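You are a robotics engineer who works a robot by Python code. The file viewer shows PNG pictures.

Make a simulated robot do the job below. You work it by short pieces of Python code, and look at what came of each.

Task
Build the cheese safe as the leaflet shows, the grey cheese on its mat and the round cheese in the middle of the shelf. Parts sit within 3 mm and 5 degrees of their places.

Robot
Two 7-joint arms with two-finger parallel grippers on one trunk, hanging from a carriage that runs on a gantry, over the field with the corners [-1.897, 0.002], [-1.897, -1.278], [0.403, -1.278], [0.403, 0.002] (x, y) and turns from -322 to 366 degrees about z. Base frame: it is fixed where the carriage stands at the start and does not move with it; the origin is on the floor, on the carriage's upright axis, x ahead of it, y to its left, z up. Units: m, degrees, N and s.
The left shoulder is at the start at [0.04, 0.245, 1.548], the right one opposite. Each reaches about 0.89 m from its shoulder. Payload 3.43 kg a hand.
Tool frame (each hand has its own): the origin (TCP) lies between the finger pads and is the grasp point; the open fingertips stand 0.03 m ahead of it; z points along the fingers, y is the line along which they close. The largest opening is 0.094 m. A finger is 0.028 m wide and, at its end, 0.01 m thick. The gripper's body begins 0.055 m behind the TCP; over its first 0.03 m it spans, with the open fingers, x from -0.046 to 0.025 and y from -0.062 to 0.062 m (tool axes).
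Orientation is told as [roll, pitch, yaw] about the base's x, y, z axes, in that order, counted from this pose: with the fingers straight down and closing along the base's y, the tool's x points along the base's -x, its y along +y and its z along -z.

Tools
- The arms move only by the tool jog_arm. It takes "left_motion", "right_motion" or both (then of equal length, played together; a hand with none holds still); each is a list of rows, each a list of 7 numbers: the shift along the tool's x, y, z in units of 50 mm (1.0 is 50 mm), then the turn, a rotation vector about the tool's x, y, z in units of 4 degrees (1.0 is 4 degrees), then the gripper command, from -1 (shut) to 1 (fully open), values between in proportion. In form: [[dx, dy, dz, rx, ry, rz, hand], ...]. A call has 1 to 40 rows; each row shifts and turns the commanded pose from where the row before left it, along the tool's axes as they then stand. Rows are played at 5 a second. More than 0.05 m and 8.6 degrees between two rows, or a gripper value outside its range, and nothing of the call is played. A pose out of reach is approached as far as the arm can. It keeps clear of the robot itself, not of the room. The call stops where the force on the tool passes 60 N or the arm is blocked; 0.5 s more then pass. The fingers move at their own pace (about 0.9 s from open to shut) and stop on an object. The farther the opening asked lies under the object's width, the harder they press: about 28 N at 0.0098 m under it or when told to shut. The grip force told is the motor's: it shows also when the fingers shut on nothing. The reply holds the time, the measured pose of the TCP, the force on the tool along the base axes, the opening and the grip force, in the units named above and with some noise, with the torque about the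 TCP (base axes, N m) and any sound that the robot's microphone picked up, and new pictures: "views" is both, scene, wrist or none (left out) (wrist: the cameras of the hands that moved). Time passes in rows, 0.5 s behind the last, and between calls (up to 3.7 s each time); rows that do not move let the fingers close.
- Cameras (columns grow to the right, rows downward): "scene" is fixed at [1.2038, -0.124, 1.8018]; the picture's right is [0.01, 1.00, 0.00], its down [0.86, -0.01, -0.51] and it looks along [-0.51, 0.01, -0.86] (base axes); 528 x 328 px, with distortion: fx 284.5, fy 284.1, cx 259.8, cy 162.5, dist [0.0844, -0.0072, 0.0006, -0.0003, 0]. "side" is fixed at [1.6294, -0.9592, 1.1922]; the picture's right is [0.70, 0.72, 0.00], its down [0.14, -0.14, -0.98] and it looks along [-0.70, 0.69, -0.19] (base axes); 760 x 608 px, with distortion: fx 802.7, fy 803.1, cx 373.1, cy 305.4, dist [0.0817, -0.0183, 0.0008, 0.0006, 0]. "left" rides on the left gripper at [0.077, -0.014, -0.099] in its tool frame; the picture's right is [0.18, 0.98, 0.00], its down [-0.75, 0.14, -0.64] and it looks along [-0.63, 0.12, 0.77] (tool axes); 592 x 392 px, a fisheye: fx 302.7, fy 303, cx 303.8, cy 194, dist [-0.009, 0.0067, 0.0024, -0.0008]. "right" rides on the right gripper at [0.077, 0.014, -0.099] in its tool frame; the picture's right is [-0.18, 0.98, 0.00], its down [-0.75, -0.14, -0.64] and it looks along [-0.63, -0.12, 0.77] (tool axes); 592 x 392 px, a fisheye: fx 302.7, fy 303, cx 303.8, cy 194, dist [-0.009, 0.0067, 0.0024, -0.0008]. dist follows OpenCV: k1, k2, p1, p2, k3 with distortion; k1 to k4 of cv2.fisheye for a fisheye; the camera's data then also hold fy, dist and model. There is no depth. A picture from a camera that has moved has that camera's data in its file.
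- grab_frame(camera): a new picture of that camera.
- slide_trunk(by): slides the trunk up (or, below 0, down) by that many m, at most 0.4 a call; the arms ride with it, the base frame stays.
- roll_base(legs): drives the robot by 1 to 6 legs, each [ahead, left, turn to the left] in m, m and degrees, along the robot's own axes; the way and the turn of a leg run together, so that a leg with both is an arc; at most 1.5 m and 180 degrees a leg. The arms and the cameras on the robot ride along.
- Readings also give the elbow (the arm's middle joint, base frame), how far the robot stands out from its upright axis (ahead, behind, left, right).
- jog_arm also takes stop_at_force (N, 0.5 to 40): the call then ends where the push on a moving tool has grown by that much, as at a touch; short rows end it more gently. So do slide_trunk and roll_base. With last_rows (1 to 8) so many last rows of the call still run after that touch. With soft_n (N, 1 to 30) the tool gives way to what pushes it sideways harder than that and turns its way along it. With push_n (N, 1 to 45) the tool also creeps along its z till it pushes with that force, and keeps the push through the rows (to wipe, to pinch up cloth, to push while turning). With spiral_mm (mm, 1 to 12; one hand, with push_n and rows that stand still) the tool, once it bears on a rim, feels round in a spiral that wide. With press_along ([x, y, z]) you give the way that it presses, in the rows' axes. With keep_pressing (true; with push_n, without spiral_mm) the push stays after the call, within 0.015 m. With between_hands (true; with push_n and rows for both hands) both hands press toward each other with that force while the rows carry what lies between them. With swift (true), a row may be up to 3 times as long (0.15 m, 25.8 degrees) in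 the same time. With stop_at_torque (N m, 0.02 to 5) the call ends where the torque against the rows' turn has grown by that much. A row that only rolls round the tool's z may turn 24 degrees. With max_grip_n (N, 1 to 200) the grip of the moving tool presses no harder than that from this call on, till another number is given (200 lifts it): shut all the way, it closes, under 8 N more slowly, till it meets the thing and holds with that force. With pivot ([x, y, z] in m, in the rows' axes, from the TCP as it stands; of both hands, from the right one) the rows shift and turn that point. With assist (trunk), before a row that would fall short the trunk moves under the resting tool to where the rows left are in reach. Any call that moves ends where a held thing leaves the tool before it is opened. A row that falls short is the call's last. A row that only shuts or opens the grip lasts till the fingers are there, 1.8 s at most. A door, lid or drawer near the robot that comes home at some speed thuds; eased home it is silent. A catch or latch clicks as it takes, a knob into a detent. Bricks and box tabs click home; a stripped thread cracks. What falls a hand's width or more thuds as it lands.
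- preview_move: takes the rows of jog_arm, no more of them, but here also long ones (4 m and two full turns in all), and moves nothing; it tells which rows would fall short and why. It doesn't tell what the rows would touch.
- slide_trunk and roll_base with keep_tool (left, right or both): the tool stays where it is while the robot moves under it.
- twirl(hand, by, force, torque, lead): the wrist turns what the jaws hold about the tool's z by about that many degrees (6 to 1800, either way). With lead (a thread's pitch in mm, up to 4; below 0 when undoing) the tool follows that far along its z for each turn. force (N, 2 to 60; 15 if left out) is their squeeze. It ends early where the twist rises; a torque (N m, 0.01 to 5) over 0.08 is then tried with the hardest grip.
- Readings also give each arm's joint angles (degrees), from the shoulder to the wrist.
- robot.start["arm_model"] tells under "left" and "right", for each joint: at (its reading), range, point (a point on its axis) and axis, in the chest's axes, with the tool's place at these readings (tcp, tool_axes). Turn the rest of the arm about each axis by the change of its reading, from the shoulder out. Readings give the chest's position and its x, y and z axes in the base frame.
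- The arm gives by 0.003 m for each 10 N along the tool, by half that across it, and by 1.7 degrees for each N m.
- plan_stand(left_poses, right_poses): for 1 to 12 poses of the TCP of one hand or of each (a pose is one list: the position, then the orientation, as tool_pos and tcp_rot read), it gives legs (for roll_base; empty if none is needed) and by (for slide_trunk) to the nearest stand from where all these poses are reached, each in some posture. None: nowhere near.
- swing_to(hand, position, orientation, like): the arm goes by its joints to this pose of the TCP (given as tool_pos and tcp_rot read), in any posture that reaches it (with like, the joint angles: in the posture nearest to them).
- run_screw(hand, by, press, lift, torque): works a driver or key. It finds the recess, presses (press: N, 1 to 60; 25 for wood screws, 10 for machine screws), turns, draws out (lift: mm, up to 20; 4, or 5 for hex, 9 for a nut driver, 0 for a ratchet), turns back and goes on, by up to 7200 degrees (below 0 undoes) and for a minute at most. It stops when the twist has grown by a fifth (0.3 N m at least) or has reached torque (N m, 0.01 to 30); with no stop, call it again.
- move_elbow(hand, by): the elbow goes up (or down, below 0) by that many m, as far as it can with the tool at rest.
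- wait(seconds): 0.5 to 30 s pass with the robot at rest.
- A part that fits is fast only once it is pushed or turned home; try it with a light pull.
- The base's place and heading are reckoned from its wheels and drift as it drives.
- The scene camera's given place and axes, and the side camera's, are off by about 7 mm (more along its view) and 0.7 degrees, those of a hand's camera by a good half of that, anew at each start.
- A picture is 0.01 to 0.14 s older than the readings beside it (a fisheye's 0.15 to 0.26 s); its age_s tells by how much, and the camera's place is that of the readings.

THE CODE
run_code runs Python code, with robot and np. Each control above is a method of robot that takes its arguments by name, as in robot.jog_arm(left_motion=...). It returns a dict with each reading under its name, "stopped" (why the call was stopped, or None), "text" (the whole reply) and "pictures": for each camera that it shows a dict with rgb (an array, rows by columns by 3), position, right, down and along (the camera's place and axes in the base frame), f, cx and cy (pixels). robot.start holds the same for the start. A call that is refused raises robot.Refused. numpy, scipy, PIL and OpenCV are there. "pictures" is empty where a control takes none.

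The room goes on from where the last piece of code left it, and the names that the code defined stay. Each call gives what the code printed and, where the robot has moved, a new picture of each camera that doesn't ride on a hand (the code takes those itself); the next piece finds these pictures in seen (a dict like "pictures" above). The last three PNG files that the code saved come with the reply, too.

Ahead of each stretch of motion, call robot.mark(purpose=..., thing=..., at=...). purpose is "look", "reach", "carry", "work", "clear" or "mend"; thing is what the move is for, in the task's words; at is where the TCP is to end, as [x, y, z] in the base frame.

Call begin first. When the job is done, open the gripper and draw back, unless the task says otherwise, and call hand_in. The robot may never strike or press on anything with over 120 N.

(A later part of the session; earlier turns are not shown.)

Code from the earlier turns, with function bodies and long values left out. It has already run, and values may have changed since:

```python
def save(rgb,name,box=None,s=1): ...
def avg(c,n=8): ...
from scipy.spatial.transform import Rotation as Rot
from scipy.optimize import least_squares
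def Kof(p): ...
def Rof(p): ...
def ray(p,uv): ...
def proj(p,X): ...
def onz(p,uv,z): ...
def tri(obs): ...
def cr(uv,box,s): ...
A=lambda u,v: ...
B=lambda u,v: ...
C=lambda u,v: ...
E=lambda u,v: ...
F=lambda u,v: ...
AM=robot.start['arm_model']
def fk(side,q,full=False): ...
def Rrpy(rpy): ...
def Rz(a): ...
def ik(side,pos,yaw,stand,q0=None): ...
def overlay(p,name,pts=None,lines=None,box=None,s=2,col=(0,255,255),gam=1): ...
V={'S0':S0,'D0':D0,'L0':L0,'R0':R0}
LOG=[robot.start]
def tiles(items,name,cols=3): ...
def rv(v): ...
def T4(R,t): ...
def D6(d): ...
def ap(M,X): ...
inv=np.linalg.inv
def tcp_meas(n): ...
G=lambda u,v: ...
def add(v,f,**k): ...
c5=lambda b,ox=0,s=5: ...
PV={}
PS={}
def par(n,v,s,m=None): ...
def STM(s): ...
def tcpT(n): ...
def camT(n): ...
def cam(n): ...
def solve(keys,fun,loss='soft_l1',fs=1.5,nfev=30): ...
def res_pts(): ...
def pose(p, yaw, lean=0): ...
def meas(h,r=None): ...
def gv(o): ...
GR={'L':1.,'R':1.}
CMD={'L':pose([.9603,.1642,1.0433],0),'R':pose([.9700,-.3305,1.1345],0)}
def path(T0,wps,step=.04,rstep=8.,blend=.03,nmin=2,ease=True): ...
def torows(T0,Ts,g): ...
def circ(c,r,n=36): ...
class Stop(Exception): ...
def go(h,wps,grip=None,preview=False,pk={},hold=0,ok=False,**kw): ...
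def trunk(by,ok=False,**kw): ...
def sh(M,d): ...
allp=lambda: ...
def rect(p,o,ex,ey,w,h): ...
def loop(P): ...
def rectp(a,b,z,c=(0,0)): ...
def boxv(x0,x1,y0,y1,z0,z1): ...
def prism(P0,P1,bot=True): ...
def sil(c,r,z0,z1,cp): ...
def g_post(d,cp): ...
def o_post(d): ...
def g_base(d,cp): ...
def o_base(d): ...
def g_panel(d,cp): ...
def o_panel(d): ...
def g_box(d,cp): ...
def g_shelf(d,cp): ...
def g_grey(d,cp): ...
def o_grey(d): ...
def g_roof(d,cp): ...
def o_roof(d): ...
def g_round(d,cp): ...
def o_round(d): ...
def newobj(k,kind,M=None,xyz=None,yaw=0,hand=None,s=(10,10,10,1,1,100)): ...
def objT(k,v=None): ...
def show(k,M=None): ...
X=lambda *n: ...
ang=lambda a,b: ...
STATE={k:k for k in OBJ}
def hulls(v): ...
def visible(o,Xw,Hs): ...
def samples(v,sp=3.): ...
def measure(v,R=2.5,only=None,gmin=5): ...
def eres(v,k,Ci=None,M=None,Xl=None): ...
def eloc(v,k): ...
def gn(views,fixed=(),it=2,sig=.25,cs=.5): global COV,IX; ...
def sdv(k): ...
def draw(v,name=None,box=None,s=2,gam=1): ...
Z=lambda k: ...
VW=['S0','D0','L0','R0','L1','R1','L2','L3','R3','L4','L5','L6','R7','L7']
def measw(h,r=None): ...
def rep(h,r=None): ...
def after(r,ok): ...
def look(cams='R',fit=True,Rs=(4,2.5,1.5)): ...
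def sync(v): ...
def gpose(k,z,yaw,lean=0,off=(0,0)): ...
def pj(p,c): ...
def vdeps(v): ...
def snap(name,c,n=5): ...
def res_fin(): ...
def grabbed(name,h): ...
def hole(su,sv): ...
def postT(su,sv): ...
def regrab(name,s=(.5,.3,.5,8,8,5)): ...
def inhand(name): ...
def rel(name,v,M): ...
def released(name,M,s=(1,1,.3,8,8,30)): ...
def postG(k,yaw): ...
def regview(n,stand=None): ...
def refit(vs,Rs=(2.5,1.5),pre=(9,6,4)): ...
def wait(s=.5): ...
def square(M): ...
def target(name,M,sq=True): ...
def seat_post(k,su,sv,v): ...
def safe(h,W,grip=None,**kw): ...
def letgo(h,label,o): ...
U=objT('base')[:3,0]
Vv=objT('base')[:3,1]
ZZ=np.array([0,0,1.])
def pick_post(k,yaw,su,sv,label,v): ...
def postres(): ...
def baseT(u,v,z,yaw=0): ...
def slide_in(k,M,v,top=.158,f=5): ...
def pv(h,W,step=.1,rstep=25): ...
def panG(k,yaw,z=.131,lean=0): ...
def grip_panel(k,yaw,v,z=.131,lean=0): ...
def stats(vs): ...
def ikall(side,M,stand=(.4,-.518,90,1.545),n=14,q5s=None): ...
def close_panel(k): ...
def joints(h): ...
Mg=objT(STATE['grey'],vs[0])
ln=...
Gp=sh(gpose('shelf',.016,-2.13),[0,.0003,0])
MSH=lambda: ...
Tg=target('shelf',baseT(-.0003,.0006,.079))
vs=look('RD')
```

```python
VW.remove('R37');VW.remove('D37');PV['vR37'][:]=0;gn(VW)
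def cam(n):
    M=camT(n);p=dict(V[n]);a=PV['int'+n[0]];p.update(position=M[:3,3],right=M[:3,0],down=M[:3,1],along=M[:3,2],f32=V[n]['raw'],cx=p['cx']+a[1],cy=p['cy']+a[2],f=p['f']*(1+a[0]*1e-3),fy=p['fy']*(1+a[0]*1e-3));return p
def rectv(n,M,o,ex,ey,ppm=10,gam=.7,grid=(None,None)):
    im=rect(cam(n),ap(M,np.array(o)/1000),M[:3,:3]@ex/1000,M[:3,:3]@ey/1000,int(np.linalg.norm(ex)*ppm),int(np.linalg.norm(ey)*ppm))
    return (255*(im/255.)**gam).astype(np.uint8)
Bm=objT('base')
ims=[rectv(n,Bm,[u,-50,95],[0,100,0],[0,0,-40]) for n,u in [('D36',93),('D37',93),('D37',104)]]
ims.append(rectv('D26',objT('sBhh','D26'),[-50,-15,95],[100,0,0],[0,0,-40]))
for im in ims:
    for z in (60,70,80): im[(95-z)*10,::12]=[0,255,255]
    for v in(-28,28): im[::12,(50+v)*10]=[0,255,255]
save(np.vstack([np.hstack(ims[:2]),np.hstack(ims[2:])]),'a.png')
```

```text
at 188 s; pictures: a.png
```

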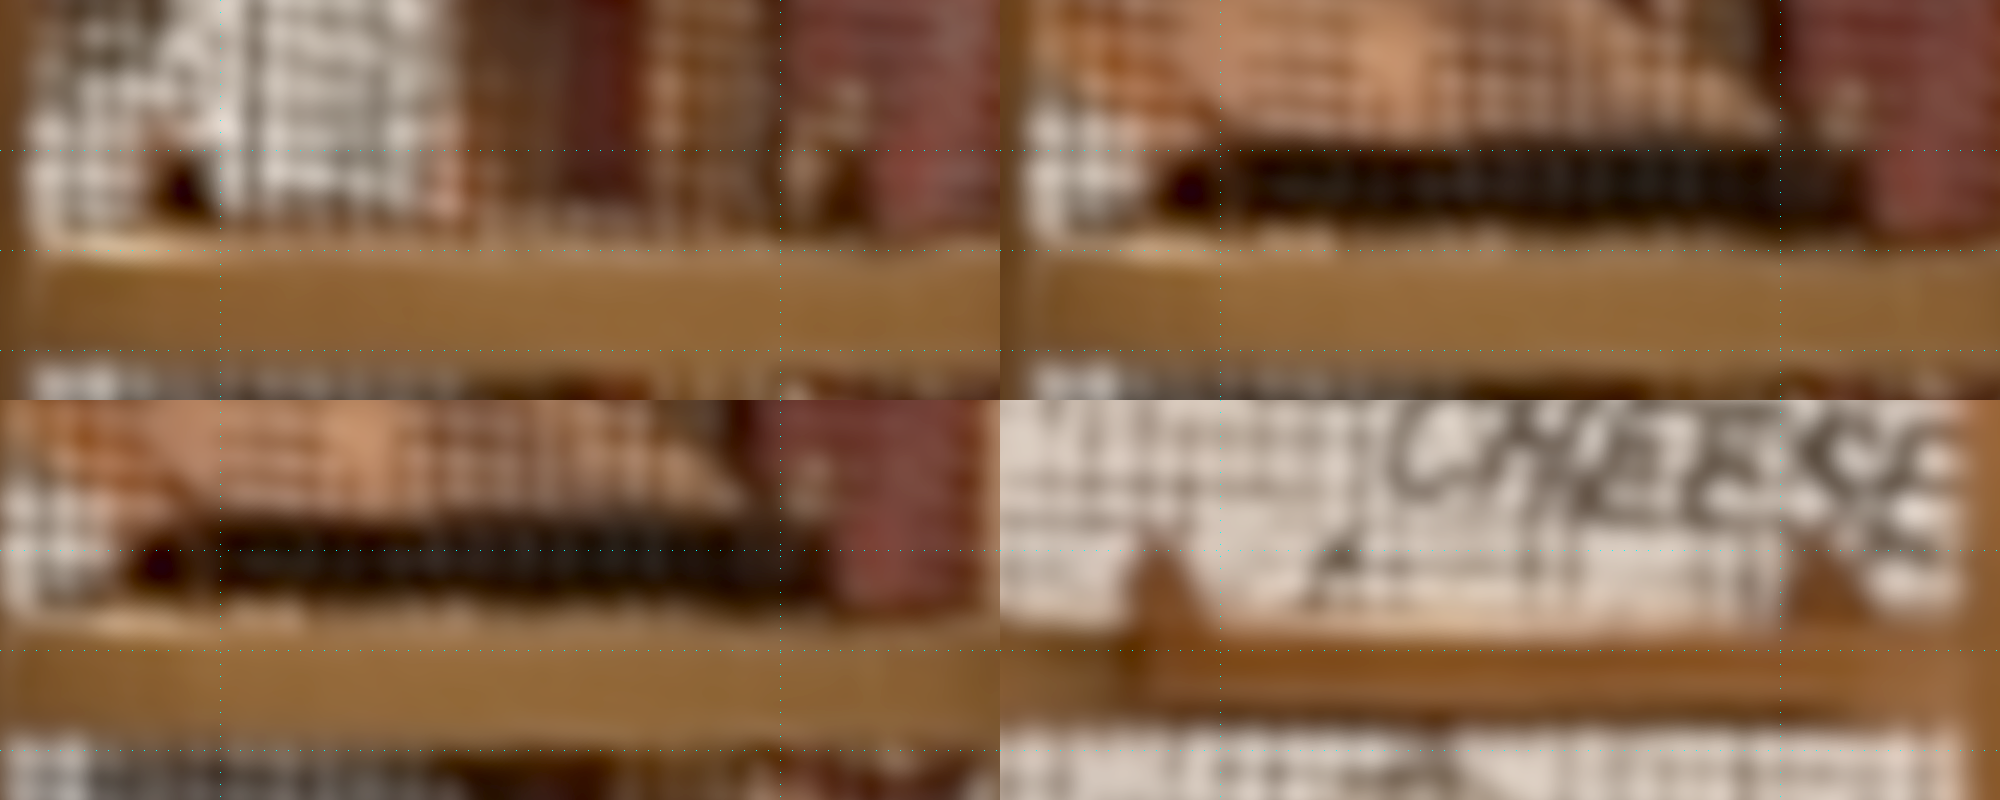

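```python
letgo('R','shelf',.069);released('shelf',baseT(0,.0007,.081),(1.5,1,.4,3,3,10))
for y in[-22.7,157.3]:
    for st in [(.4,-.518,90,1.545),(.4,-.66,90,1.545)]:
        for z in [.39,.202]: print(y,st[1],z,ikall('right',pose(baseT(0,-.075,z)[:3,3],y),st)[:2])
for z in[1.42,1.38,1.35]: print(z,ikall('right',gpose('door',.202,-2),(.4,-.518,90,z))[:1],ikall('right',gpose('door',.202,178),(.4,-.518,90,z))[:1])
Gp=gpose('door',.202,178);Tg=pose(baseT(0,-.075,.202)[:3,3],157.3)
mid=pose([.75,-.02,1.1],78)
pv('R',[sh(CMD['R'],ZZ*.13),mid,sh(Gp,ZZ*.15),sh(Tg,ZZ*(.19-.055)+U*.25),sh(Tg,ZZ*(.19-.055)),sh(Tg,-ZZ*.055)],.06,13)
```

```text
R t 189.2 pos [477.1 -48.1 904.4] rot [0.1, 0.2, -22.5] err [ 0.1 -0.1 -0.1] F [-0.2, 0.1, -0.1] Tq [-0.01, -0.01, 0.0] open 0.0691 0.0 q [11.9, -7.8, -21.4, 69.1, 20.9, -82.4, 114.3] trunk 0.058 stop None
   > left_mean force: [0.27, -0.11, -0.67]
   > right_mean force: [0.31, -0.02, 0.17]
-22.7 -0.518 0.39 [(np.float64(21.0), array([ 101.,   14., -118.,  109.,  -63.,    2.,  -64.]))]
-22.7 -0.518 0.202 [(np.float64(21.0), array([  67.,   13., -110.,   83.,  -63.,  -19.,  -88.])), (np.float64(21.0), array([  6.,  -1., -38.,  87.,  42., -94., 109.]))]
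-22.7 -0.66 0.39 [(np.float64(19.0), array([  97.,    7., -119.,   75.,  -65.,   14.,  -88.])), (np.float64(0.0), array([  31.,   -6.,  -29.,   83.,   24., -115.,  119.]))]
-22.7 -0.66 0.202 [(np.float64(21.0), array([  67.,   -1., -106.,   41.,  -63.,   -4., -113.])), (np.float64(12.0), array([ 25., -11., -20.,  58.,  13., -85., 123.]))]
157.3 -0.518 0.39 [(np.float64(21.0), array([ 100.,   14., -118.,  109.,  -63.,    2.,  115.]))]
157.3 -0.518 0.202 [(np.float64(22.0), array([  3.,  -1., -33.,  90.,  17., -93., -51.])), (np.float64(21.0), array([  67.,   14., -109.,   83.,  -63.,  -20.,   92.]))]
157.3 -0.66 0.39 [(np.float64(19.0), array([  97.,    7., -118.,   75.,  -65.,   14.,   92.])), (np.float64(0.0), array([  30.,   -7.,  -27.,   84.,   18., -115.,  -57.]))]
157.3 -0.66 0.202 [(np.float64(20.0), array([ 37.,  -3., -26.,  46., -56., -74.,  11.])), (np.float64(20.0), array([  66.,   -0., -101.,   40.,  -64.,   -8.,   64.]))]
1.42 [] []
1.38 [(np.float64(19.0), array([ 59.,  29.,  17.,  21.,   0., -84.,  59.]))] [(np.float64(18.0), array([  59.,   30.,   16.,   20.,   -6.,  -83., -116.]))]
1.35 [(np.float64(25.0), array([ 57.,  31.,  18.,  27., -18., -89.,  75.]))] [(np.float64(23.0), array([  58.,   32.,   17.,   25.,  -22.,  -88., -101.]))]
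3 11 19 27 32 36 right hand would fall short: row 11, 12, 13, 14, 15, 16, 17, 18, 19, 20, 21, 22, 23, 24, 25, 26, 27, 28, 29, 30, 31, 32, 33, 34, 35, 36 (row 11: the arm would meet the robot's body; short by 0.035 m and 12.0 degrees; another posture of the arm reaches the last pose; with assist the robot looks for a place from which the rows are in reach)
at 189 s; pictures: scene, side
```

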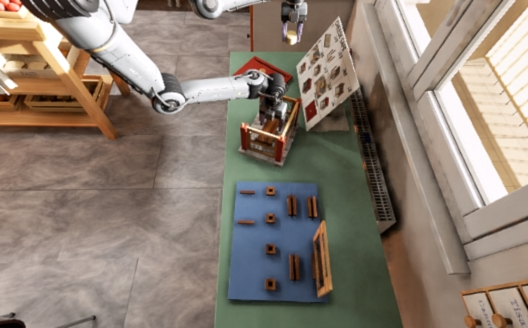

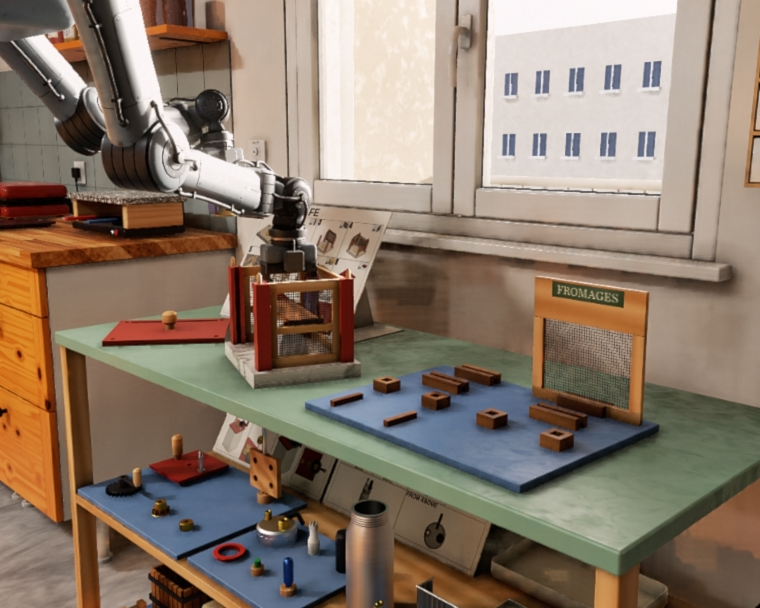

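```python
Gd=gpose('door',.2035,-2.1,10)
robot.mark(purpose='clear',thing='shelf',at=list(sh(Gd,ZZ*.125)[:3,3]))
Ts=path(CMD['R'],[sh(CMD['R'],ZZ*.135),sh(CMD['R'],ZZ*.14+U*.08),sh(Gd,ZZ*.125)],step=.04,blend=.025)
rows=torows(CMD['R'],Ts,[gv(.069)]*5+[gv(.04)]*(len(Ts)-5))
t=robot.preview_move(right_motion=rows)['text'];print(t);assert 'every row' in t
r=robot.jog_arm(right_motion=rows);LOG.append(r);CMD['R']=Ts[-1];GR['R']=gv(.04);rep('R');after(r,False)
newobj('roundh','round',M=inv(tcpT('L4'))@objT('round'),hand='L',s=(1.5,1.5,.8,20,20,.1));STATE['round']='roundh'
for v in['L4','L5','L6','L7']: V[v]['objs']=V[v]['objs']+['roundh']
refit(['L4','L5','L6','L7'],(3,2,1.5),());inhand('round')
regrab('round',(1,1,1,20,20,.1))
vs=look('LDS');inhand('round');sync(vs[0]);rel('shelf',vs[0],baseT(0,0,.081));print(PV['dround'])
draw(vs[0],'a.png');draw(vs[2],'b.png',(230,80,310,175),10)
def roundT(yaw):
    H=objT(STATE['round']);M=baseT(0,.0005,.081);Tg=M@inv(H);y=np.degrees(np.arctan2(Tg[1,1],Tg[0,1]))-90
    return M@T4(Rz(yaw-y),[0,0,0])@inv(H)
for y in[-22,20,45,67]:
    Tg=roundT(y);print(y);pv('L',[sh(Tg,ZZ*.13),Tg],.035,8)
```

```text
every row is in reach
R t 193.8 pos [1012.8   83.8 1119.8] rot [-0.2, -10.1, -2.2] err [-1.6 -0.1  0.1] F [0.5, -0.7, -0.1] Tq [0.02, -0.02, -0.02] open 0.04 0.0 q [49.4, 27.2, 10.2, 38.7, 4.7, -88.8, 60.3] trunk 0.058 stop None
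L4 tray:20/0.95 back:164/0.15 roundh:120/0.28 [ 0.1  1.4  0.3 -0.4  0.2  2. ]
L5 tray:59/0.51 base:97/0.17 sA:47/0.12 back:213/0.17 door:74/0.19 roundh:143/0.17 [ 0.8  0.7  0.7  1.1  0.3 -0.2]
L6 tray:80/0.18 base:159/0.13 post1:18/0.16 post3:24/0.32 sA:79/0.09 sB:35/0.12 back:230/0.17 door:111/0.17 grey:13/0.20 roundh:139/0.21 [ 0.   1.2  0.3  2.1 -1.2 -1. ]
L7 base:33/0.15 roof:74/0.07 roundh:142/0.30 [ 1.   0.7 -0.8  0.5  0.7 -1.2]
tcpL4 [1016.73  146.66  816.25] yaw -92.02 tilt [0.16 9.96]
tcpL5 [950.84 200.97 984.82] yaw -91.83 tilt [0.29 9.92]
tcpL6 [ 951.24  200.22 1069.84] yaw -91.79 tilt [ 0.29 10.01]
tcpL7 [ 156.11   34.57 1072.3 ] yaw -1.70 tilt [-9.88  0.29]
roundh [ -4.06  -0.3  -35.92] yaw 92.00 tilt [9.76 0.43]
L38 base:12/0.26 post1P:24/0.23 post2P:5/0.13 roof:73/0.07 sBP:19/0.17 roundhh:146/0.17 [ 0.4 -0.  -1.3  1.9  0.1  1. ]
D38 tray:175/0.21 base:70/0.43 post1P:31/0.32 post2P:137/0.16 post3P:105/0.26 post4P:108/0.18 door:312/0.13 roof:205/0.26 backP:28/0.22 sBP:79/0.30 sAP:123/0.49 
S38 tray:78/0.10 post1P:32/0.39 post2P:30/0.59 door:69/0.13 shelfP:11/0.27 roof:82/0.22 backP:28/0.28 sBP:39/0.32 
tcpL38 [ 157.23   33.35 1071.34] yaw -1.78 tilt [-9.95  0.3 ]
roundhh [ -3.83  -0.15 -35.87] yaw 91.93 tilt [9.48 0.03]
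rel shelf [-1.7   0.8   0.13] yaw 0.02 tilt [ 0.03 -0.  ]
[25.0628 28.7981 21.0703 32.9859]
-22
10 14 left hand would fall short: row 9, 10, 11, 12, 13, 14 (row 9: the arm would meet the robot's body; short by 0.032 m and 2.0 degrees; another posture of the arm reaches the last pose; with assist the robot looks for a place from which the rows are in reach)
20
10 14 left hand would fall short: row 9, 10, 11, 12, 13, 14 (row 9: the arm would meet the robot's body; short by 0.033 m and 2.0 degrees; another posture of the arm reaches the last pose; with assist the robot looks for a place from which the rows are in reach)
45
10 14 left hand would fall short: row 9, 10, 11, 12, 13, 14 (row 9: the arm would meet the robot's body; short by 0.033 m and 5.0 degrees; another posture of the arm reaches the last pose; with assist the robot looks for a place from which the rows are in reach)
67
10 14 left hand would fall short: row 10, 11, 12, 13, 14 (row 10: the arm would meet the robot's body; short by 0.031 m and 7.0 degrees; another posture of the arm reaches the last pose; with assist the robot looks for a place from which the rows are in reach)
at 194 s; pictures: scene, side, a.png, b.png
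```

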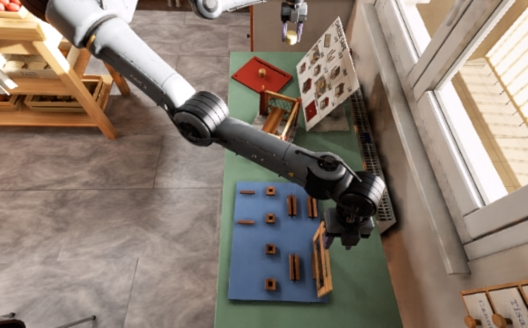

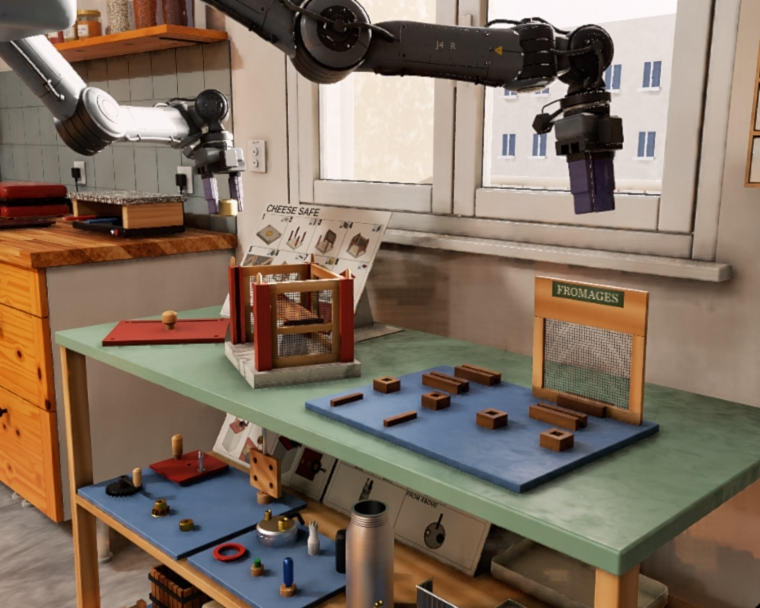

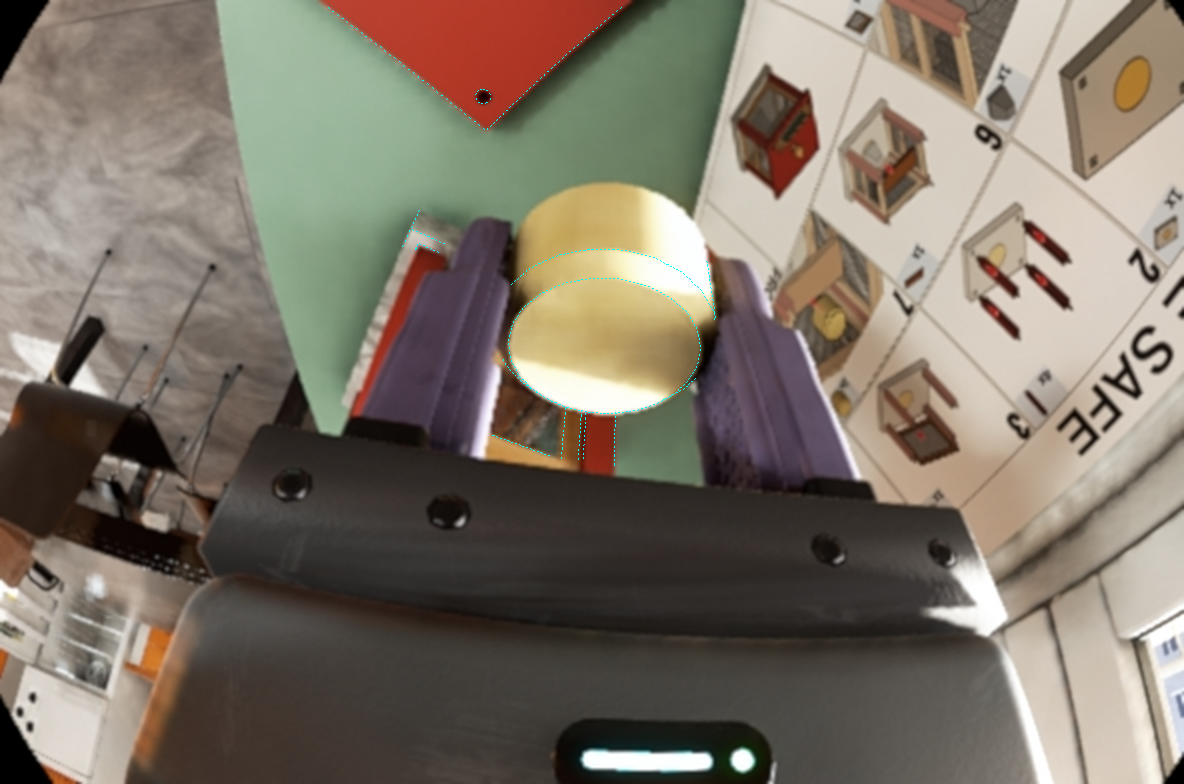

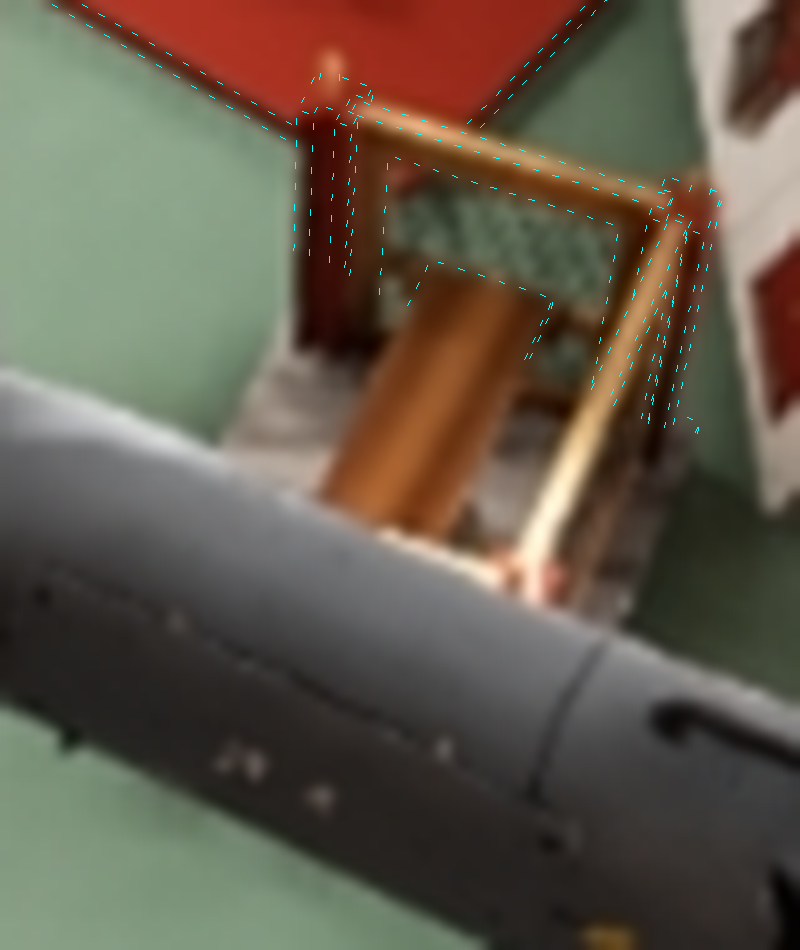

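```python
ST=(.4,-.518,90,1.49)
for y in[-22,0,30,67]:
    Tg=roundT(y);print(y,ikall('left',sh(Tg,ZZ*.14),ST),ikall('left',Tg,ST),sep='\n   ')
for y in[-22,0,25]:
    Tg=roundT(y)
    for via in [[-.15,.06,.11],[-.2,0,.1]]:
        print(y,via);pv('L',[sh(Tg,via),sh(Tg,ZZ*.11),Tg],.025,6)
```

```text
-22
   [(np.float64(22.0), array([  81.,   -1., -109.,   70.,  -62.,    4.,   50.]))]
   [(np.float64(13.0), array([ 38., -10., -41.,  39., -57., -58., -20.]))]
0
   [(np.float64(23.0), array([  80.,    1., -108.,   74.,  -61.,   -2.,   73.])), (np.float64(7.0), array([  18.,  -16.,  -34.,   80.,   29., -100.,  -81.]))]
   [(np.float64(18.0), array([ 50.,  -5., -77.,  43., -60., -29.,  32.])), (np.float64(17.0), array([ 39.,  -6., -51.,  44., -58., -51.,  11.]))]
30
   [(np.float64(22.0), array([  80.,    1., -106.,   77.,  -62.,   -9.,  105.])), (np.float64(9.0), array([ 17., -14., -37.,  84.,  23., -97., -44.]))]
   [(np.float64(20.0), array([ 38.,  -3., -58.,  51., -55., -51.,  46.]))]
67
   [(np.float64(16.0), array([  78.,   -1., -104.,   76.,  -68.,  -16.,  143.])), (np.float64(13.0), array([ 19., -10., -43.,  85.,  18., -97.,   3.]))]
   [(np.float64(19.0), array([ 35.,  -4., -57.,  54., -49., -60.,  78.]))]
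-22 [-0.15, 0.06, 0.11]
7 14 19 left hand would fall short: row 10, 11, 12, 13, 14, 15, 16, 17, 18, 19 (row 10: the arm would meet the robot's body; short by 0.023 m and 0.0 degrees; another posture of the arm reaches the last pose; with assist the robot looks for a place from which the rows are in reach)
-22 [-0.2, 0, 0.1]
7 16 21 left hand would fall short: row 13, 15, 16, 17, 18, 19, 20, 21 (row 13: the arm would meet the robot's body; short by 0.022 m and 0.0 degrees; another posture of the arm reaches the last pose; with assist the robot looks for a place from which the rows are in reach)
0 [-0.15, 0.06, 0.11]
7 14 19 left hand would fall short: row 9, 10, 11, 12, 13, 14, 15, 16, 17, 18, 19 (row 9: the arm would meet the robot's body; short by 0.012 m and 0.0 degrees; another posture of the arm reaches the last pose; with assist the robot looks for a place from which the rows are in reach)
0 [-0.2, 0, 0.1]
7 16 21 left hand would fall short: row 13, 14, 15, 16, 17, 18, 19, 20, 21 (row 13: the arm would meet the robot's body; short by 0.022 m and 0.0 degrees; another posture of the arm reaches the last pose; with assist the robot looks for a place from which the rows are in reach)
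25 [-0.15, 0.06, 0.11]
7 14 19 left hand would fall short: row 8, 9, 10, 11, 12, 13, 14, 15, 16, 17, 18, 19 (row 8: the arm would meet the robot's body; short by 0.012 m and 0.0 degrees; another posture of the arm reaches the last pose; with assist the robot looks for a place from which the rows are in reach)
25 [-0.2, 0, 0.1]
7 16 21 left hand would fall short: row 13, 14, 15, 16, 17, 18, 19, 20, 21 (row 13: the arm would meet the robot's body; short by 0.021 m and 0.0 degrees; another posture of the arm reaches the last pose; with assist the robot looks for a place from which the rows are in reach)
at 194 s; pictures: scene, side
```

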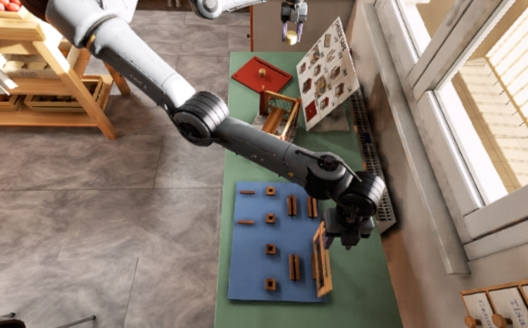

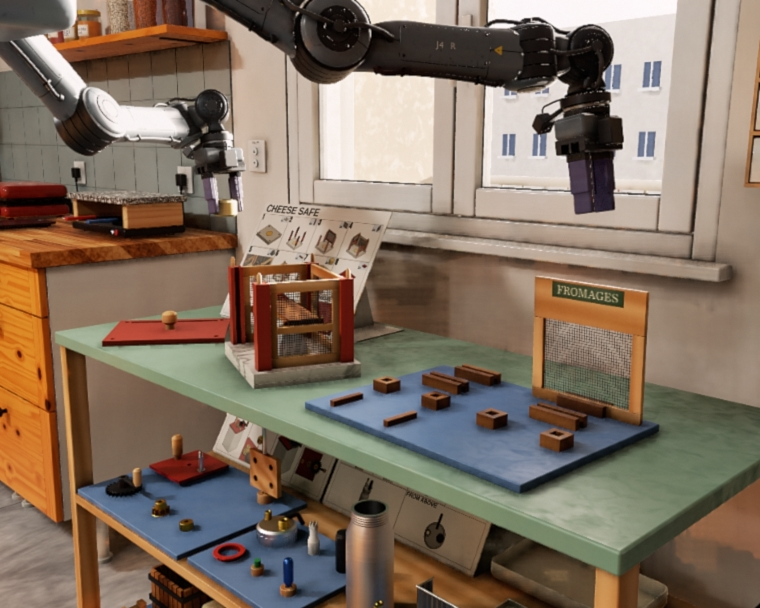

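```python
q0=np.array(LOG[-1]['left_joint angles']);Cm=T4(Rz(90),[.4,-.518,1.49])
def iknear(side,M,q1,stand=ST):
    x,y,h,z=stand;Q=inv(T4(Rz(h),[x,y,z]))@M;rg=np.array(AM[side]['range'])
    def f(q):
        a,b=fk(side,q);return np.r_[(a-Q[:3,3])*100,Rot.from_matrix(b@Q[:3,:3].T).as_rotvec()*30,1e-3*(q-q1)]
    return least_squares(f,np.array(q1,float),bounds=(rg[:,0],rg[:,1]),x_scale=30).x
for y,q1 in[(30,[80,1,-106,77,-62,-9,105]),(0,[80,1,-108,74,-61,-2,73]),(45,[25,0,-50,84,-15,-92,20]),(20,[25,0,-50,84,-15,-92,0])]:
    q1=iknear('left',sh(roundT(y),ZZ*.14),q1);print(y,q1.round(0))
    for t in np.linspace(0,1,9):
        p,R,J=fk('left',q0+(q1-q0)*t,True);print('  ',ap(Cm,p).round(3),(Cm[:3,:3]@R[:,2]).round(2),'elbow',ap(Cm,J[3]).round(2))
```

```text
30 [  80.    1. -107.   77.  -62.   -9.  105.]
   [0.159 0.033 1.07 ] [ 0.17 -0.01 -0.98] elbow [ 0.22 -0.28  1.22]
   [0.24  0.119 1.168] [ 0.16  0.29 -0.94] elbow [ 0.22 -0.25  1.25]
   [0.342 0.156 1.256] [ 0.23  0.5  -0.83] elbow [ 0.21 -0.22  1.27]
   [0.448 0.147 1.311] [ 0.34  0.6  -0.73] elbow [ 0.21 -0.2   1.3 ]
   [0.54  0.105 1.322] [ 0.46  0.58 -0.67] elbow [ 0.21 -0.19  1.32]
   [0.597 0.051 1.287] [ 0.52  0.48 -0.7 ] elbow [ 0.21 -0.17  1.35]
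   [0.608 0.    1.218] [ 0.5   0.35 -0.8 ] elbow [ 0.2  -0.16  1.37]
   [ 0.566 -0.035  1.135] [ 0.36  0.21 -0.91] elbow [ 0.19 -0.15  1.4 ]
   [ 0.475 -0.051  1.063] [ 0.14  0.08 -0.99] elbow [ 0.18 -0.15  1.42]
0 [  80.    1. -108.   74.  -61.   -2.   73.]
   [0.159 0.033 1.07 ] [ 0.17 -0.01 -0.98] elbow [ 0.22 -0.28  1.22]
   [0.244 0.121 1.168] [ 0.17  0.3  -0.94] elbow [ 0.22 -0.25  1.25]
   [0.35  0.158 1.255] [ 0.25  0.5  -0.83] elbow [ 0.21 -0.22  1.27]
   [0.459 0.147 1.31 ] [ 0.38  0.58 -0.72] elbow [ 0.21 -0.2   1.3 ]
   [0.551 0.103 1.319] [ 0.5   0.55 -0.67] elbow [ 0.21 -0.19  1.33]
   [0.607 0.047 1.282] [ 0.56  0.43 -0.71] elbow [ 0.21 -0.17  1.35]
   [ 0.614 -0.003  1.212] [ 0.53  0.28 -0.8 ] elbow [ 0.2  -0.16  1.37]
   [ 0.568 -0.036  1.131] [ 0.38  0.14 -0.91] elbow [ 0.19 -0.15  1.4 ]
   [ 0.474 -0.05   1.063] [ 0.16  0.   -0.99] elbow [ 0.18 -0.15  1.42]
45 [ 16. -14. -29.  85. -20. -96.   5.]
   [0.159 0.033 1.07 ] [ 0.17 -0.01 -0.98] elbow [ 0.22 -0.28  1.22]
   [0.189 0.038 1.074] [ 0.15  0.   -0.99] elbow [ 0.22 -0.29  1.22]
   [0.224 0.04  1.076] [ 0.12  0.01 -0.99] elbow [ 0.23 -0.3   1.21]
   [0.261 0.038 1.077] [ 0.1   0.03 -0.99] elbow [ 0.23 -0.31  1.21]
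   [0.302 0.031 1.076] [ 0.09  0.04 -0.99] elbow [ 0.23 -0.32  1.2 ]
   [0.344 0.019 1.073] [ 0.08  0.06 -0.99] elbow [ 0.24 -0.33  1.2 ]
   [0.387 0.001 1.07 ] [ 0.09  0.08 -0.99] elbow [ 0.24 -0.34  1.19]
   [ 0.431 -0.022  1.067] [ 0.1   0.1  -0.99] elbow [ 0.25 -0.35  1.19]
   [ 0.475 -0.051  1.063] [ 0.12  0.12 -0.99] elbow [ 0.25 -0.36  1.18]
20 [ 15. -17. -23.  83. -22. -98. -22.]
   [0.159 0.033 1.07 ] [ 0.17 -0.01 -0.98] elbow [ 0.22 -0.28  1.22]
   [0.191 0.036 1.071] [ 0.15 -0.01 -0.99] elbow [ 0.22 -0.29  1.22]
   [0.227 0.036 1.071] [ 0.14 -0.   -0.99] elbow [ 0.23 -0.3   1.21]
   [0.265 0.032 1.071] [ 0.13  0.   -0.99] elbow [ 0.24 -0.31  1.21]
   [0.305 0.024 1.069] [ 0.12  0.01 -0.99] elbow [ 0.24 -0.32  1.2 ]
   [0.346 0.012 1.067] [ 0.12  0.02 -0.99] elbow [ 0.25 -0.33  1.2 ]
   [ 0.389 -0.004  1.065] [ 0.13  0.03 -0.99] elbow [ 0.25 -0.34  1.2 ]
   [ 0.432 -0.025  1.064] [ 0.14  0.05 -0.99] elbow [ 0.26 -0.35  1.19]
   [ 0.474 -0.05   1.063] [ 0.15  0.06 -0.99] elbow [ 0.27 -0.37  1.19]
at 194 s; pictures: none, as the robot has not moved
```

```python
def ikq5(side,M,q1,q5,stand=ST):
    x,y,h,z=stand;Q=inv(T4(Rz(h),[x,y,z]))@M
    def f(q):
        a,b=fk(side,q);return np.r_[(a-Q[:3,3])*100,Rot.from_matrix(b@Q[:3,:3].T).as_rotvec()*30,q[4]-q5]
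    s=least_squares(f,np.array(q1,float),x_scale=30);return s.x,s.cost
for y in[45,67,90]:
  for dz in[.115,.05,0]:
    print(y,dz,*[ikq5('left',sh(roundT(y),ZZ*dz),[25,-5,-40,75,q5,-85,40],q5)[0].round(0) for q5 in(-60,-20,20)])
for y in[67,80,100]:
    Tg=roundT(y)
    for via in [[-.22,.04,.11],[-.25,0,.05]]:
        print(y,via);pv('L',[sh(Tg,via),sh(Tg,ZZ*.11+[-.14,0,0]),sh(Tg,ZZ*.11),Tg],.03,8)
```

```text
45 0.115 [ 21. -14. -23.  74. -60. -91.  41.] [ 16. -13. -30.  81. -20. -92.   7.] [ 16. -13. -38.  81.  20. -92. -25.]
45 0.05 [ 31.  -5. -43.  62. -60. -69.  57.] [ 17. -10. -33.  72. -20. -82.   9.] [ 14. -15. -34.  72.  20. -82. -29.]
45 0 [ 48.  -3. -77.  51. -60. -39.  80.] [ 20.  -9. -36.  61. -20. -72.  12.] [ 14. -18. -30.  61.  20. -72. -32.]
67 0.115 [ 23. -13. -28.  74. -60. -91.  67.] [ 18. -11. -34.  81. -20. -93.  33.] [ 18. -11. -42.  81.  20. -93.   1.]
67 0.05 [ 33.  -5. -48.  62. -60. -70.  83.] [ 19.  -8. -38.  71. -20. -82.  36.] [ 16. -13. -39.  71.  20. -82.  -2.]
67 0 [ 51.  -4. -83.  51. -60. -39. 107.] [ 22.  -8. -42.  61. -20. -73.  39.] [ 15. -16. -36.  61.  20. -73.  -4.]
90 0.115 [ 25. -13. -31.  72. -60. -94.  93.] [ 20. -10. -38.  80. -20. -94.  59.] [ 20.  -9. -47.  80.  20. -94.  27.]
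90 0.05 [ 34.  -6. -50.  60. -60. -73. 107.] [ 22.  -8. -42.  70. -20. -84.  62.] [ 18. -12. -44.  70.  20. -84.  26.]
90 0 [ 53.  -8. -90.  47. -60. -37. 135.] [ 24.  -8. -46.  59. -20. -74.  66.] [ 18. -14. -41.  59.  20. -74.  24.]
67 [-0.22, 0.04, 0.11]
9 12 17 21 left hand would fall short: row 17 (row 17: the arm would meet the robot's body; short by 0.018 m and 0.0 degrees; another posture of the arm reaches the last pose; with assist the robot looks for a place from which the rows are in reach)
67 [-0.25, 0, 0.05]
9 14 19 23 left hand would fall short: row 19 (row 19: the arm would meet the robot's body; short by 0.018 m and 0.0 degrees; another posture of the arm reaches the last pose; with assist the robot looks for a place from which the rows are in reach)
80 [-0.22, 0.04, 0.11]
11 14 19 23 left hand would fall short: row 19 (row 19: the arm would meet the robot's body; short by 0.007 m and 0.0 degrees; another posture of the arm reaches the last pose; with assist the robot looks for a place from which the rows are in reach)
80 [-0.25, 0, 0.05]
11 16 21 25 left hand would fall short: row 21 (row 21: the arm would meet the robot's body; short by 0.005 m and 0.0 degrees; another posture of the arm reaches the last pose; with assist the robot looks for a place from which the rows are in reach)
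100 [-0.22, 0.04, 0.11]
13 16 21 25 every row is in reach
100 [-0.25, 0, 0.05]
13 18 23 27 every row is in reach
at 194 s; pictures: scene, side
```

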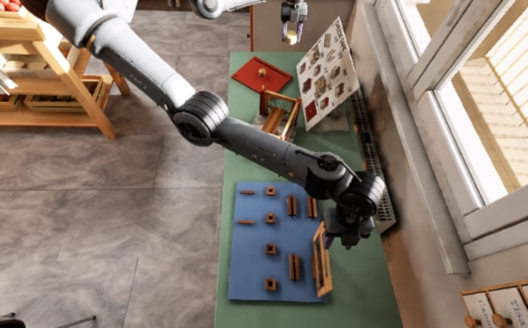

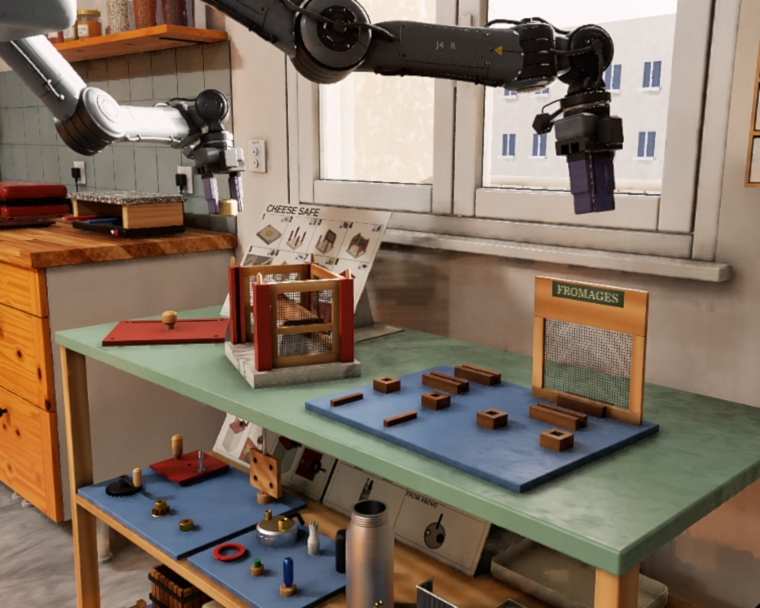

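```python
Tg=roundT(100)
robot.mark(purpose='carry',thing='round cheese',at=list(Tg[:3,3]))
safe('L',[sh(Tg,[-.2,.02,.125]),sh(Tg,ZZ*.11),sh(Tg,ZZ*.045)],pk=dict(step=.03,blend=.025));wait()
vs=look('LDS');inhand('round');rel('round',vs[0],baseT(0,0,.081));rel('shelf',vs[0],baseT(0,0,.081));show('base')
draw(vs[0],'a.png');draw(vs[1],'b.png',(190,160,375,395),5)
```

```text
24 left hand would fall short: row 22 (row 22: the arm would meet the robot's body; short by 0.006 m and 0.0 degrees; another posture of the arm reaches the last pose; with assist the robot looks for a place from which the rows are in reach)
Traceback (most recent call last):
  File "code77", line 4, in <module>
    safe('L',[sh(Tg,[-.2,.02,.125]),sh(Tg,ZZ*.11),sh(Tg,ZZ*.045)],pk=dict(step=.03,blend=.025));wait()
    ~~~~^^^^^^^^^^^^^^^^^^^^^^^^^^^^^^^^^^^^^^^^^^^^^^^^^^^^^^^^^^^^^^^^^^^^^^^^^^^^^^^^^^^^^^^
  File "code41", line 4, in safe
    if 'every row' not in go(h,W,grip,pk=pk,preview=True)['text']: raise Stop('preview')
                                                                   ^^^^^^^^^^^^^^^^^^^^^
Stop: preview
at 194 s; pictures: scene, side
```

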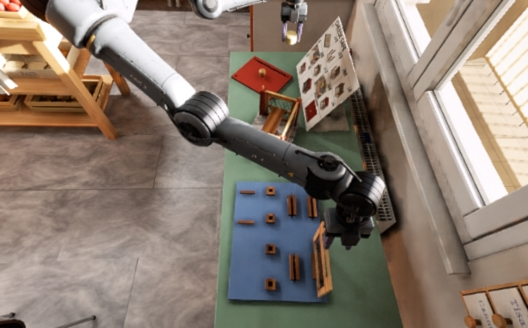

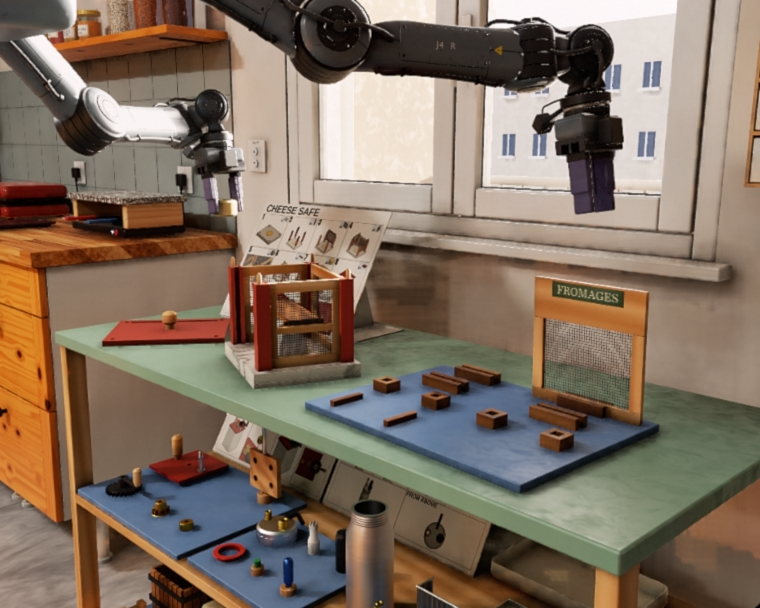

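```python
for y in[100,108,115]:
    Tg=roundT(y);W=[sh(Tg,[-.21,.04,.12]),sh(Tg,ZZ*.108-U*.045),sh(Tg,ZZ*.04)]
    a=go('L',W,pk=dict(step=.028,blend=.02),preview=True)['text'];b=go('L',W+[sh(Tg,-ZZ*.003)],pk=dict(step=.028,blend=.02),preview=True)['text']
    if 'every row' in a and 'every row' in b: break
else: raise Stop('none')
YR=y;print(y)
go('L',W,pk=dict(step=.028,blend=.02));wait()
vs=look('LDS');inhand('round');rel('round',vs[0],baseT(0,0,.081));rel('shelf',vs[0],baseT(0,0,.081));show('base')
draw(vs[0],'a.png');draw(vs[1],'b.png',(190,160,375,395),5)
```

```text
24 every row is in reach
25 left hand would fall short: row 23 (row 23: the arm would meet the robot's body; short by 0.009 m and 0.0 degrees; another posture of the arm reaches the last pose; with assist the robot looks for a place from which the rows are in reach)
25 every row is in reach
26 every row is in reach
108
L t 199.1 pos [477.8 -52.1 962.5] rot [-0.2, -9.8, 108.0] err [ 0.9 -0.4 -0.4] F [0.6, 0.6, -0.9] Tq [-0.01, -0.06, 0.03] open 0.049 13.6 q [21.3, -10.0, -46.0, 66.4, 2.2, -83.9, 62.3] trunk 0.058 stop None
L39 tray:23/0.08 base:61/0.19 post1P:20/0.20 post2P:296/0.13 post3P:171/0.29 shelfP:108/0.23 greyP:41/0.31 roof:140/0.11 backP:125/0.25 sBP:77/0.23 sAP:113/0.25 roundhh:150/0.22 [ 0.7  0.2  0.2 -0.7 -2.   0.9]
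D39 tray:175/0.22 base:69/0.37 post1P:8/0.37 post2P:135/0.16 post3P:104/0.27 post4P:109/0.17 door:312/0.13 roof:204/0.22 backP:26/0.13 sBP:34/0.23 sAP:125/0.54 
S39 tray:78/0.09 post1P:31/0.40 door:69/0.12 roof:9/0.36 backP:28/0.30 sBP:12/0.39 
tcpL39 [477.59 -52.42 963.48] yaw 107.85 tilt [ 2.84 -9.35]
roundhh [ -4.    -0.22 -35.74] yaw 91.97 tilt [9.44 0.28]
rel round [ 1.06  0.35 40.73] yaw -137.52 tilt [-0.17 -0.51]
rel shelf [-0.32  1.29  0.57] yaw 0.23 tilt [ 0.01 -0.05]
base [476.04 -50.07 805.86] yaw -22.71 tilt [ 0.04 -0.05]
at 200 s; pictures: scene, side, a.png, b.png
```

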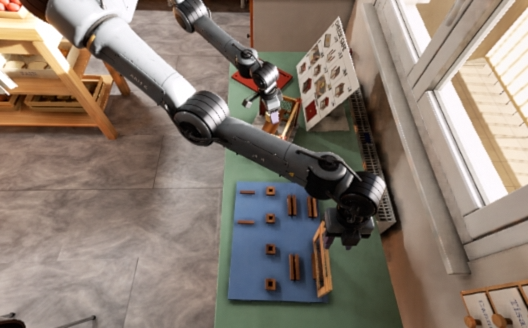

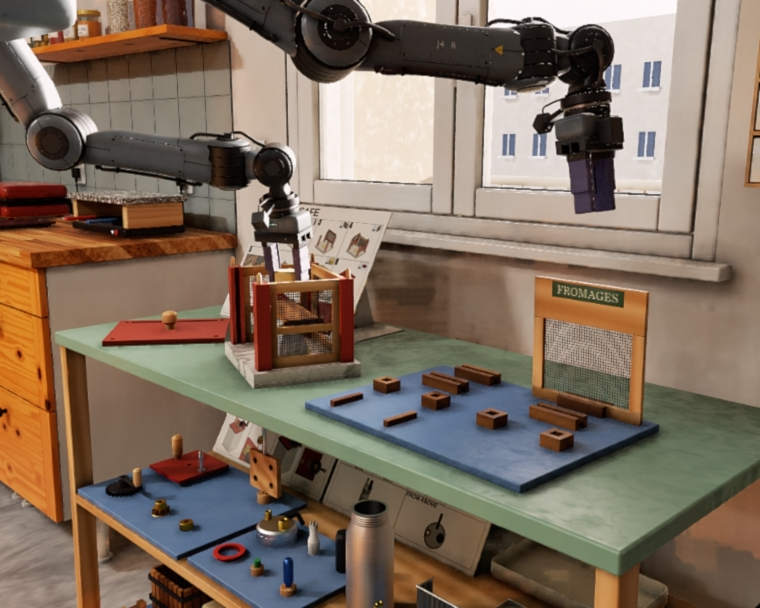

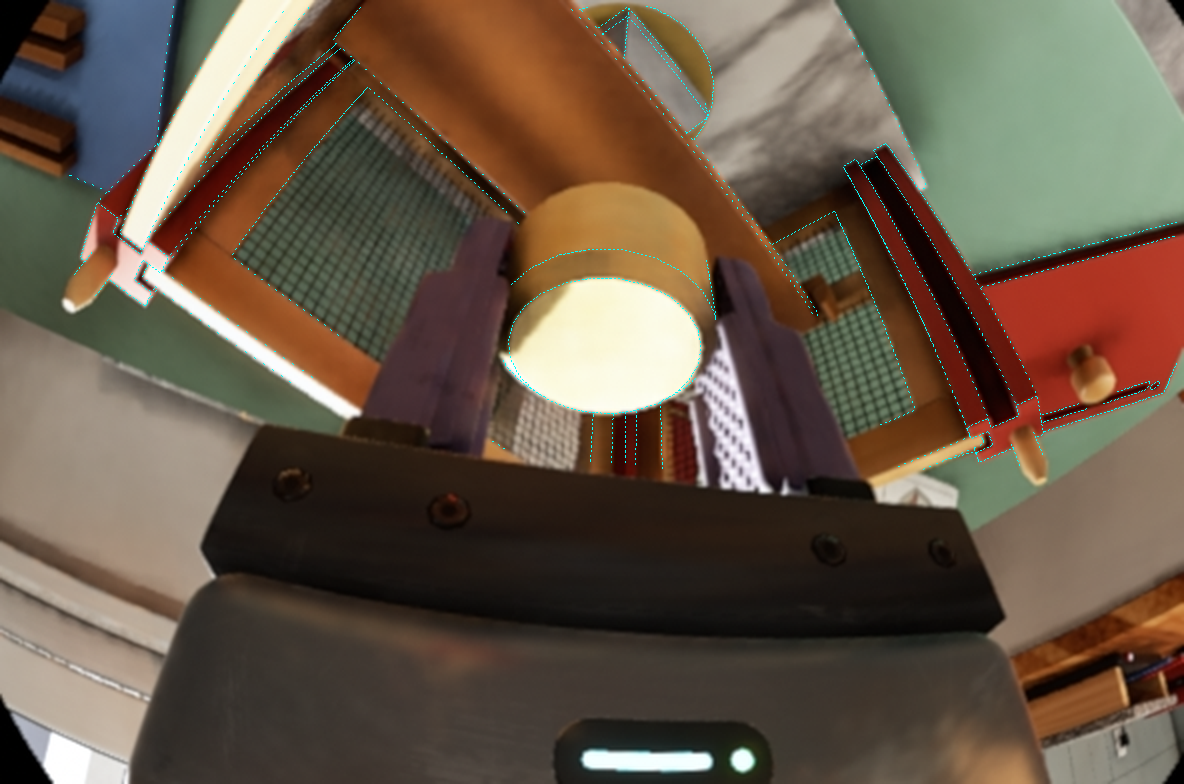

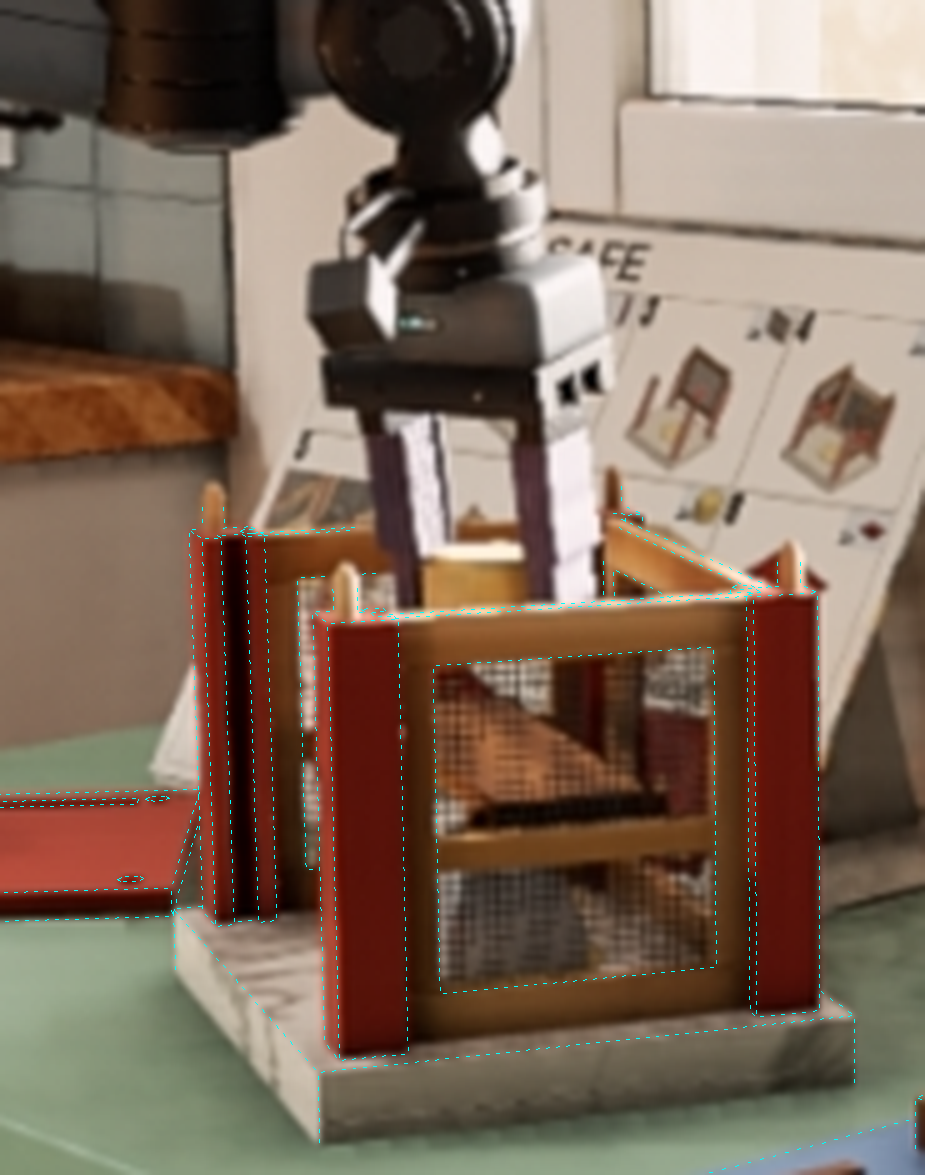

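```python
sync(vs[0]);Tg=sh(roundT(YR),-U*.0001+Vv*.0001)
safe('L',[sh(Tg,ZZ*.025),sh(Tg,-ZZ*.003)],pk=dict(step=.005,blend=.004),stop_at_force=3,ok=True)
regrab('round',(.3,.2,.5,10,10,.1))
vs=look('LD');inhand('round');rel('round',vs[0],baseT(0,0,.081));rel('shelf',vs[0],baseT(0,0,.081));draw(vs[0],'a.png')
show('roof');print(PV['droof'])
Mr=objT('roof');d=Mr[:3,3]-camT('D0')[:3,3];a=np.degrees(np.arctan2(d[1],d[0]))
im=rectv('D0',T4(Rz(a-90),Mr[:3,3]),[-30,0,50],[60,0,0],[0,0,-60],12)
im[::120,::6]=[0,255,255];im[::6,::120]=[0,255,255];save(im,'b.png')
```

```text
11 every row is in reach
L t 202.3 pos [476.9 -50.6 924.3] rot [0.3, -9.5, 107.9] err [0.  0.9 4.5] F [0.3, 0.5, -0.8] Tq [0.06, 0.01, 0.01] open 0.049 13.9 q [23.9, -10.2, -46.7, 57.5, -8.4, -77.1, 73.2] trunk 0.057 stop stopped in row 11 (left hand): the force on the tool changed by as much as was asked; the commanded pose now lies on the row's line, as far along as the tool got
   > stopped in row 11 (left hand): the force on the tool changed by as much as was asked; the commanded pose now lies on the row's line, as far along as the tool got
L40 tray:3/0.36 base:79/0.19 post1P:10/0.57 post2P:356/0.14 post3P:157/0.44 shelfP:94/0.22 greyP:78/0.32 roof:108/0.13 backP:89/0.22 sBP:65/0.42 sAP:140/0.19 roundhhh:149/0.17 [ 0.4  0.  -0.3  0.8 -1.4  0.9]
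D40 tray:175/0.20 base:69/0.37 post2P:119/0.20 post3P:105/0.32 post4P:106/0.16 door:312/0.13 roof:204/0.23 backP:22/0.07 sBP:23/0.14 sAP:127/0.50 
tcpL40 [476.64 -51.16 924.85] yaw 107.83 tilt [ 3.1  -9.06]
roundhhh [ -4.05  -0.22 -35.83] yaw 91.99 tilt [9.68 0.38]
rel round [-0.28  0.85  2.01] yaw -137.48 tilt [-0.28 -0.01]
rel shelf [-0.48  1.28  0.83] yaw 0.10 tilt [ 0.03 -0.05]
roof [ 96.2  -77.91 791.77] yaw -127.82 tilt [-0.1   0.02]
[122.0514  97.28    12.1317 104.1522  79.3141   5.3304  95.3713   6.1816  75.2612]
at 202 s; pictures: scene, side, a.png, b.png
```

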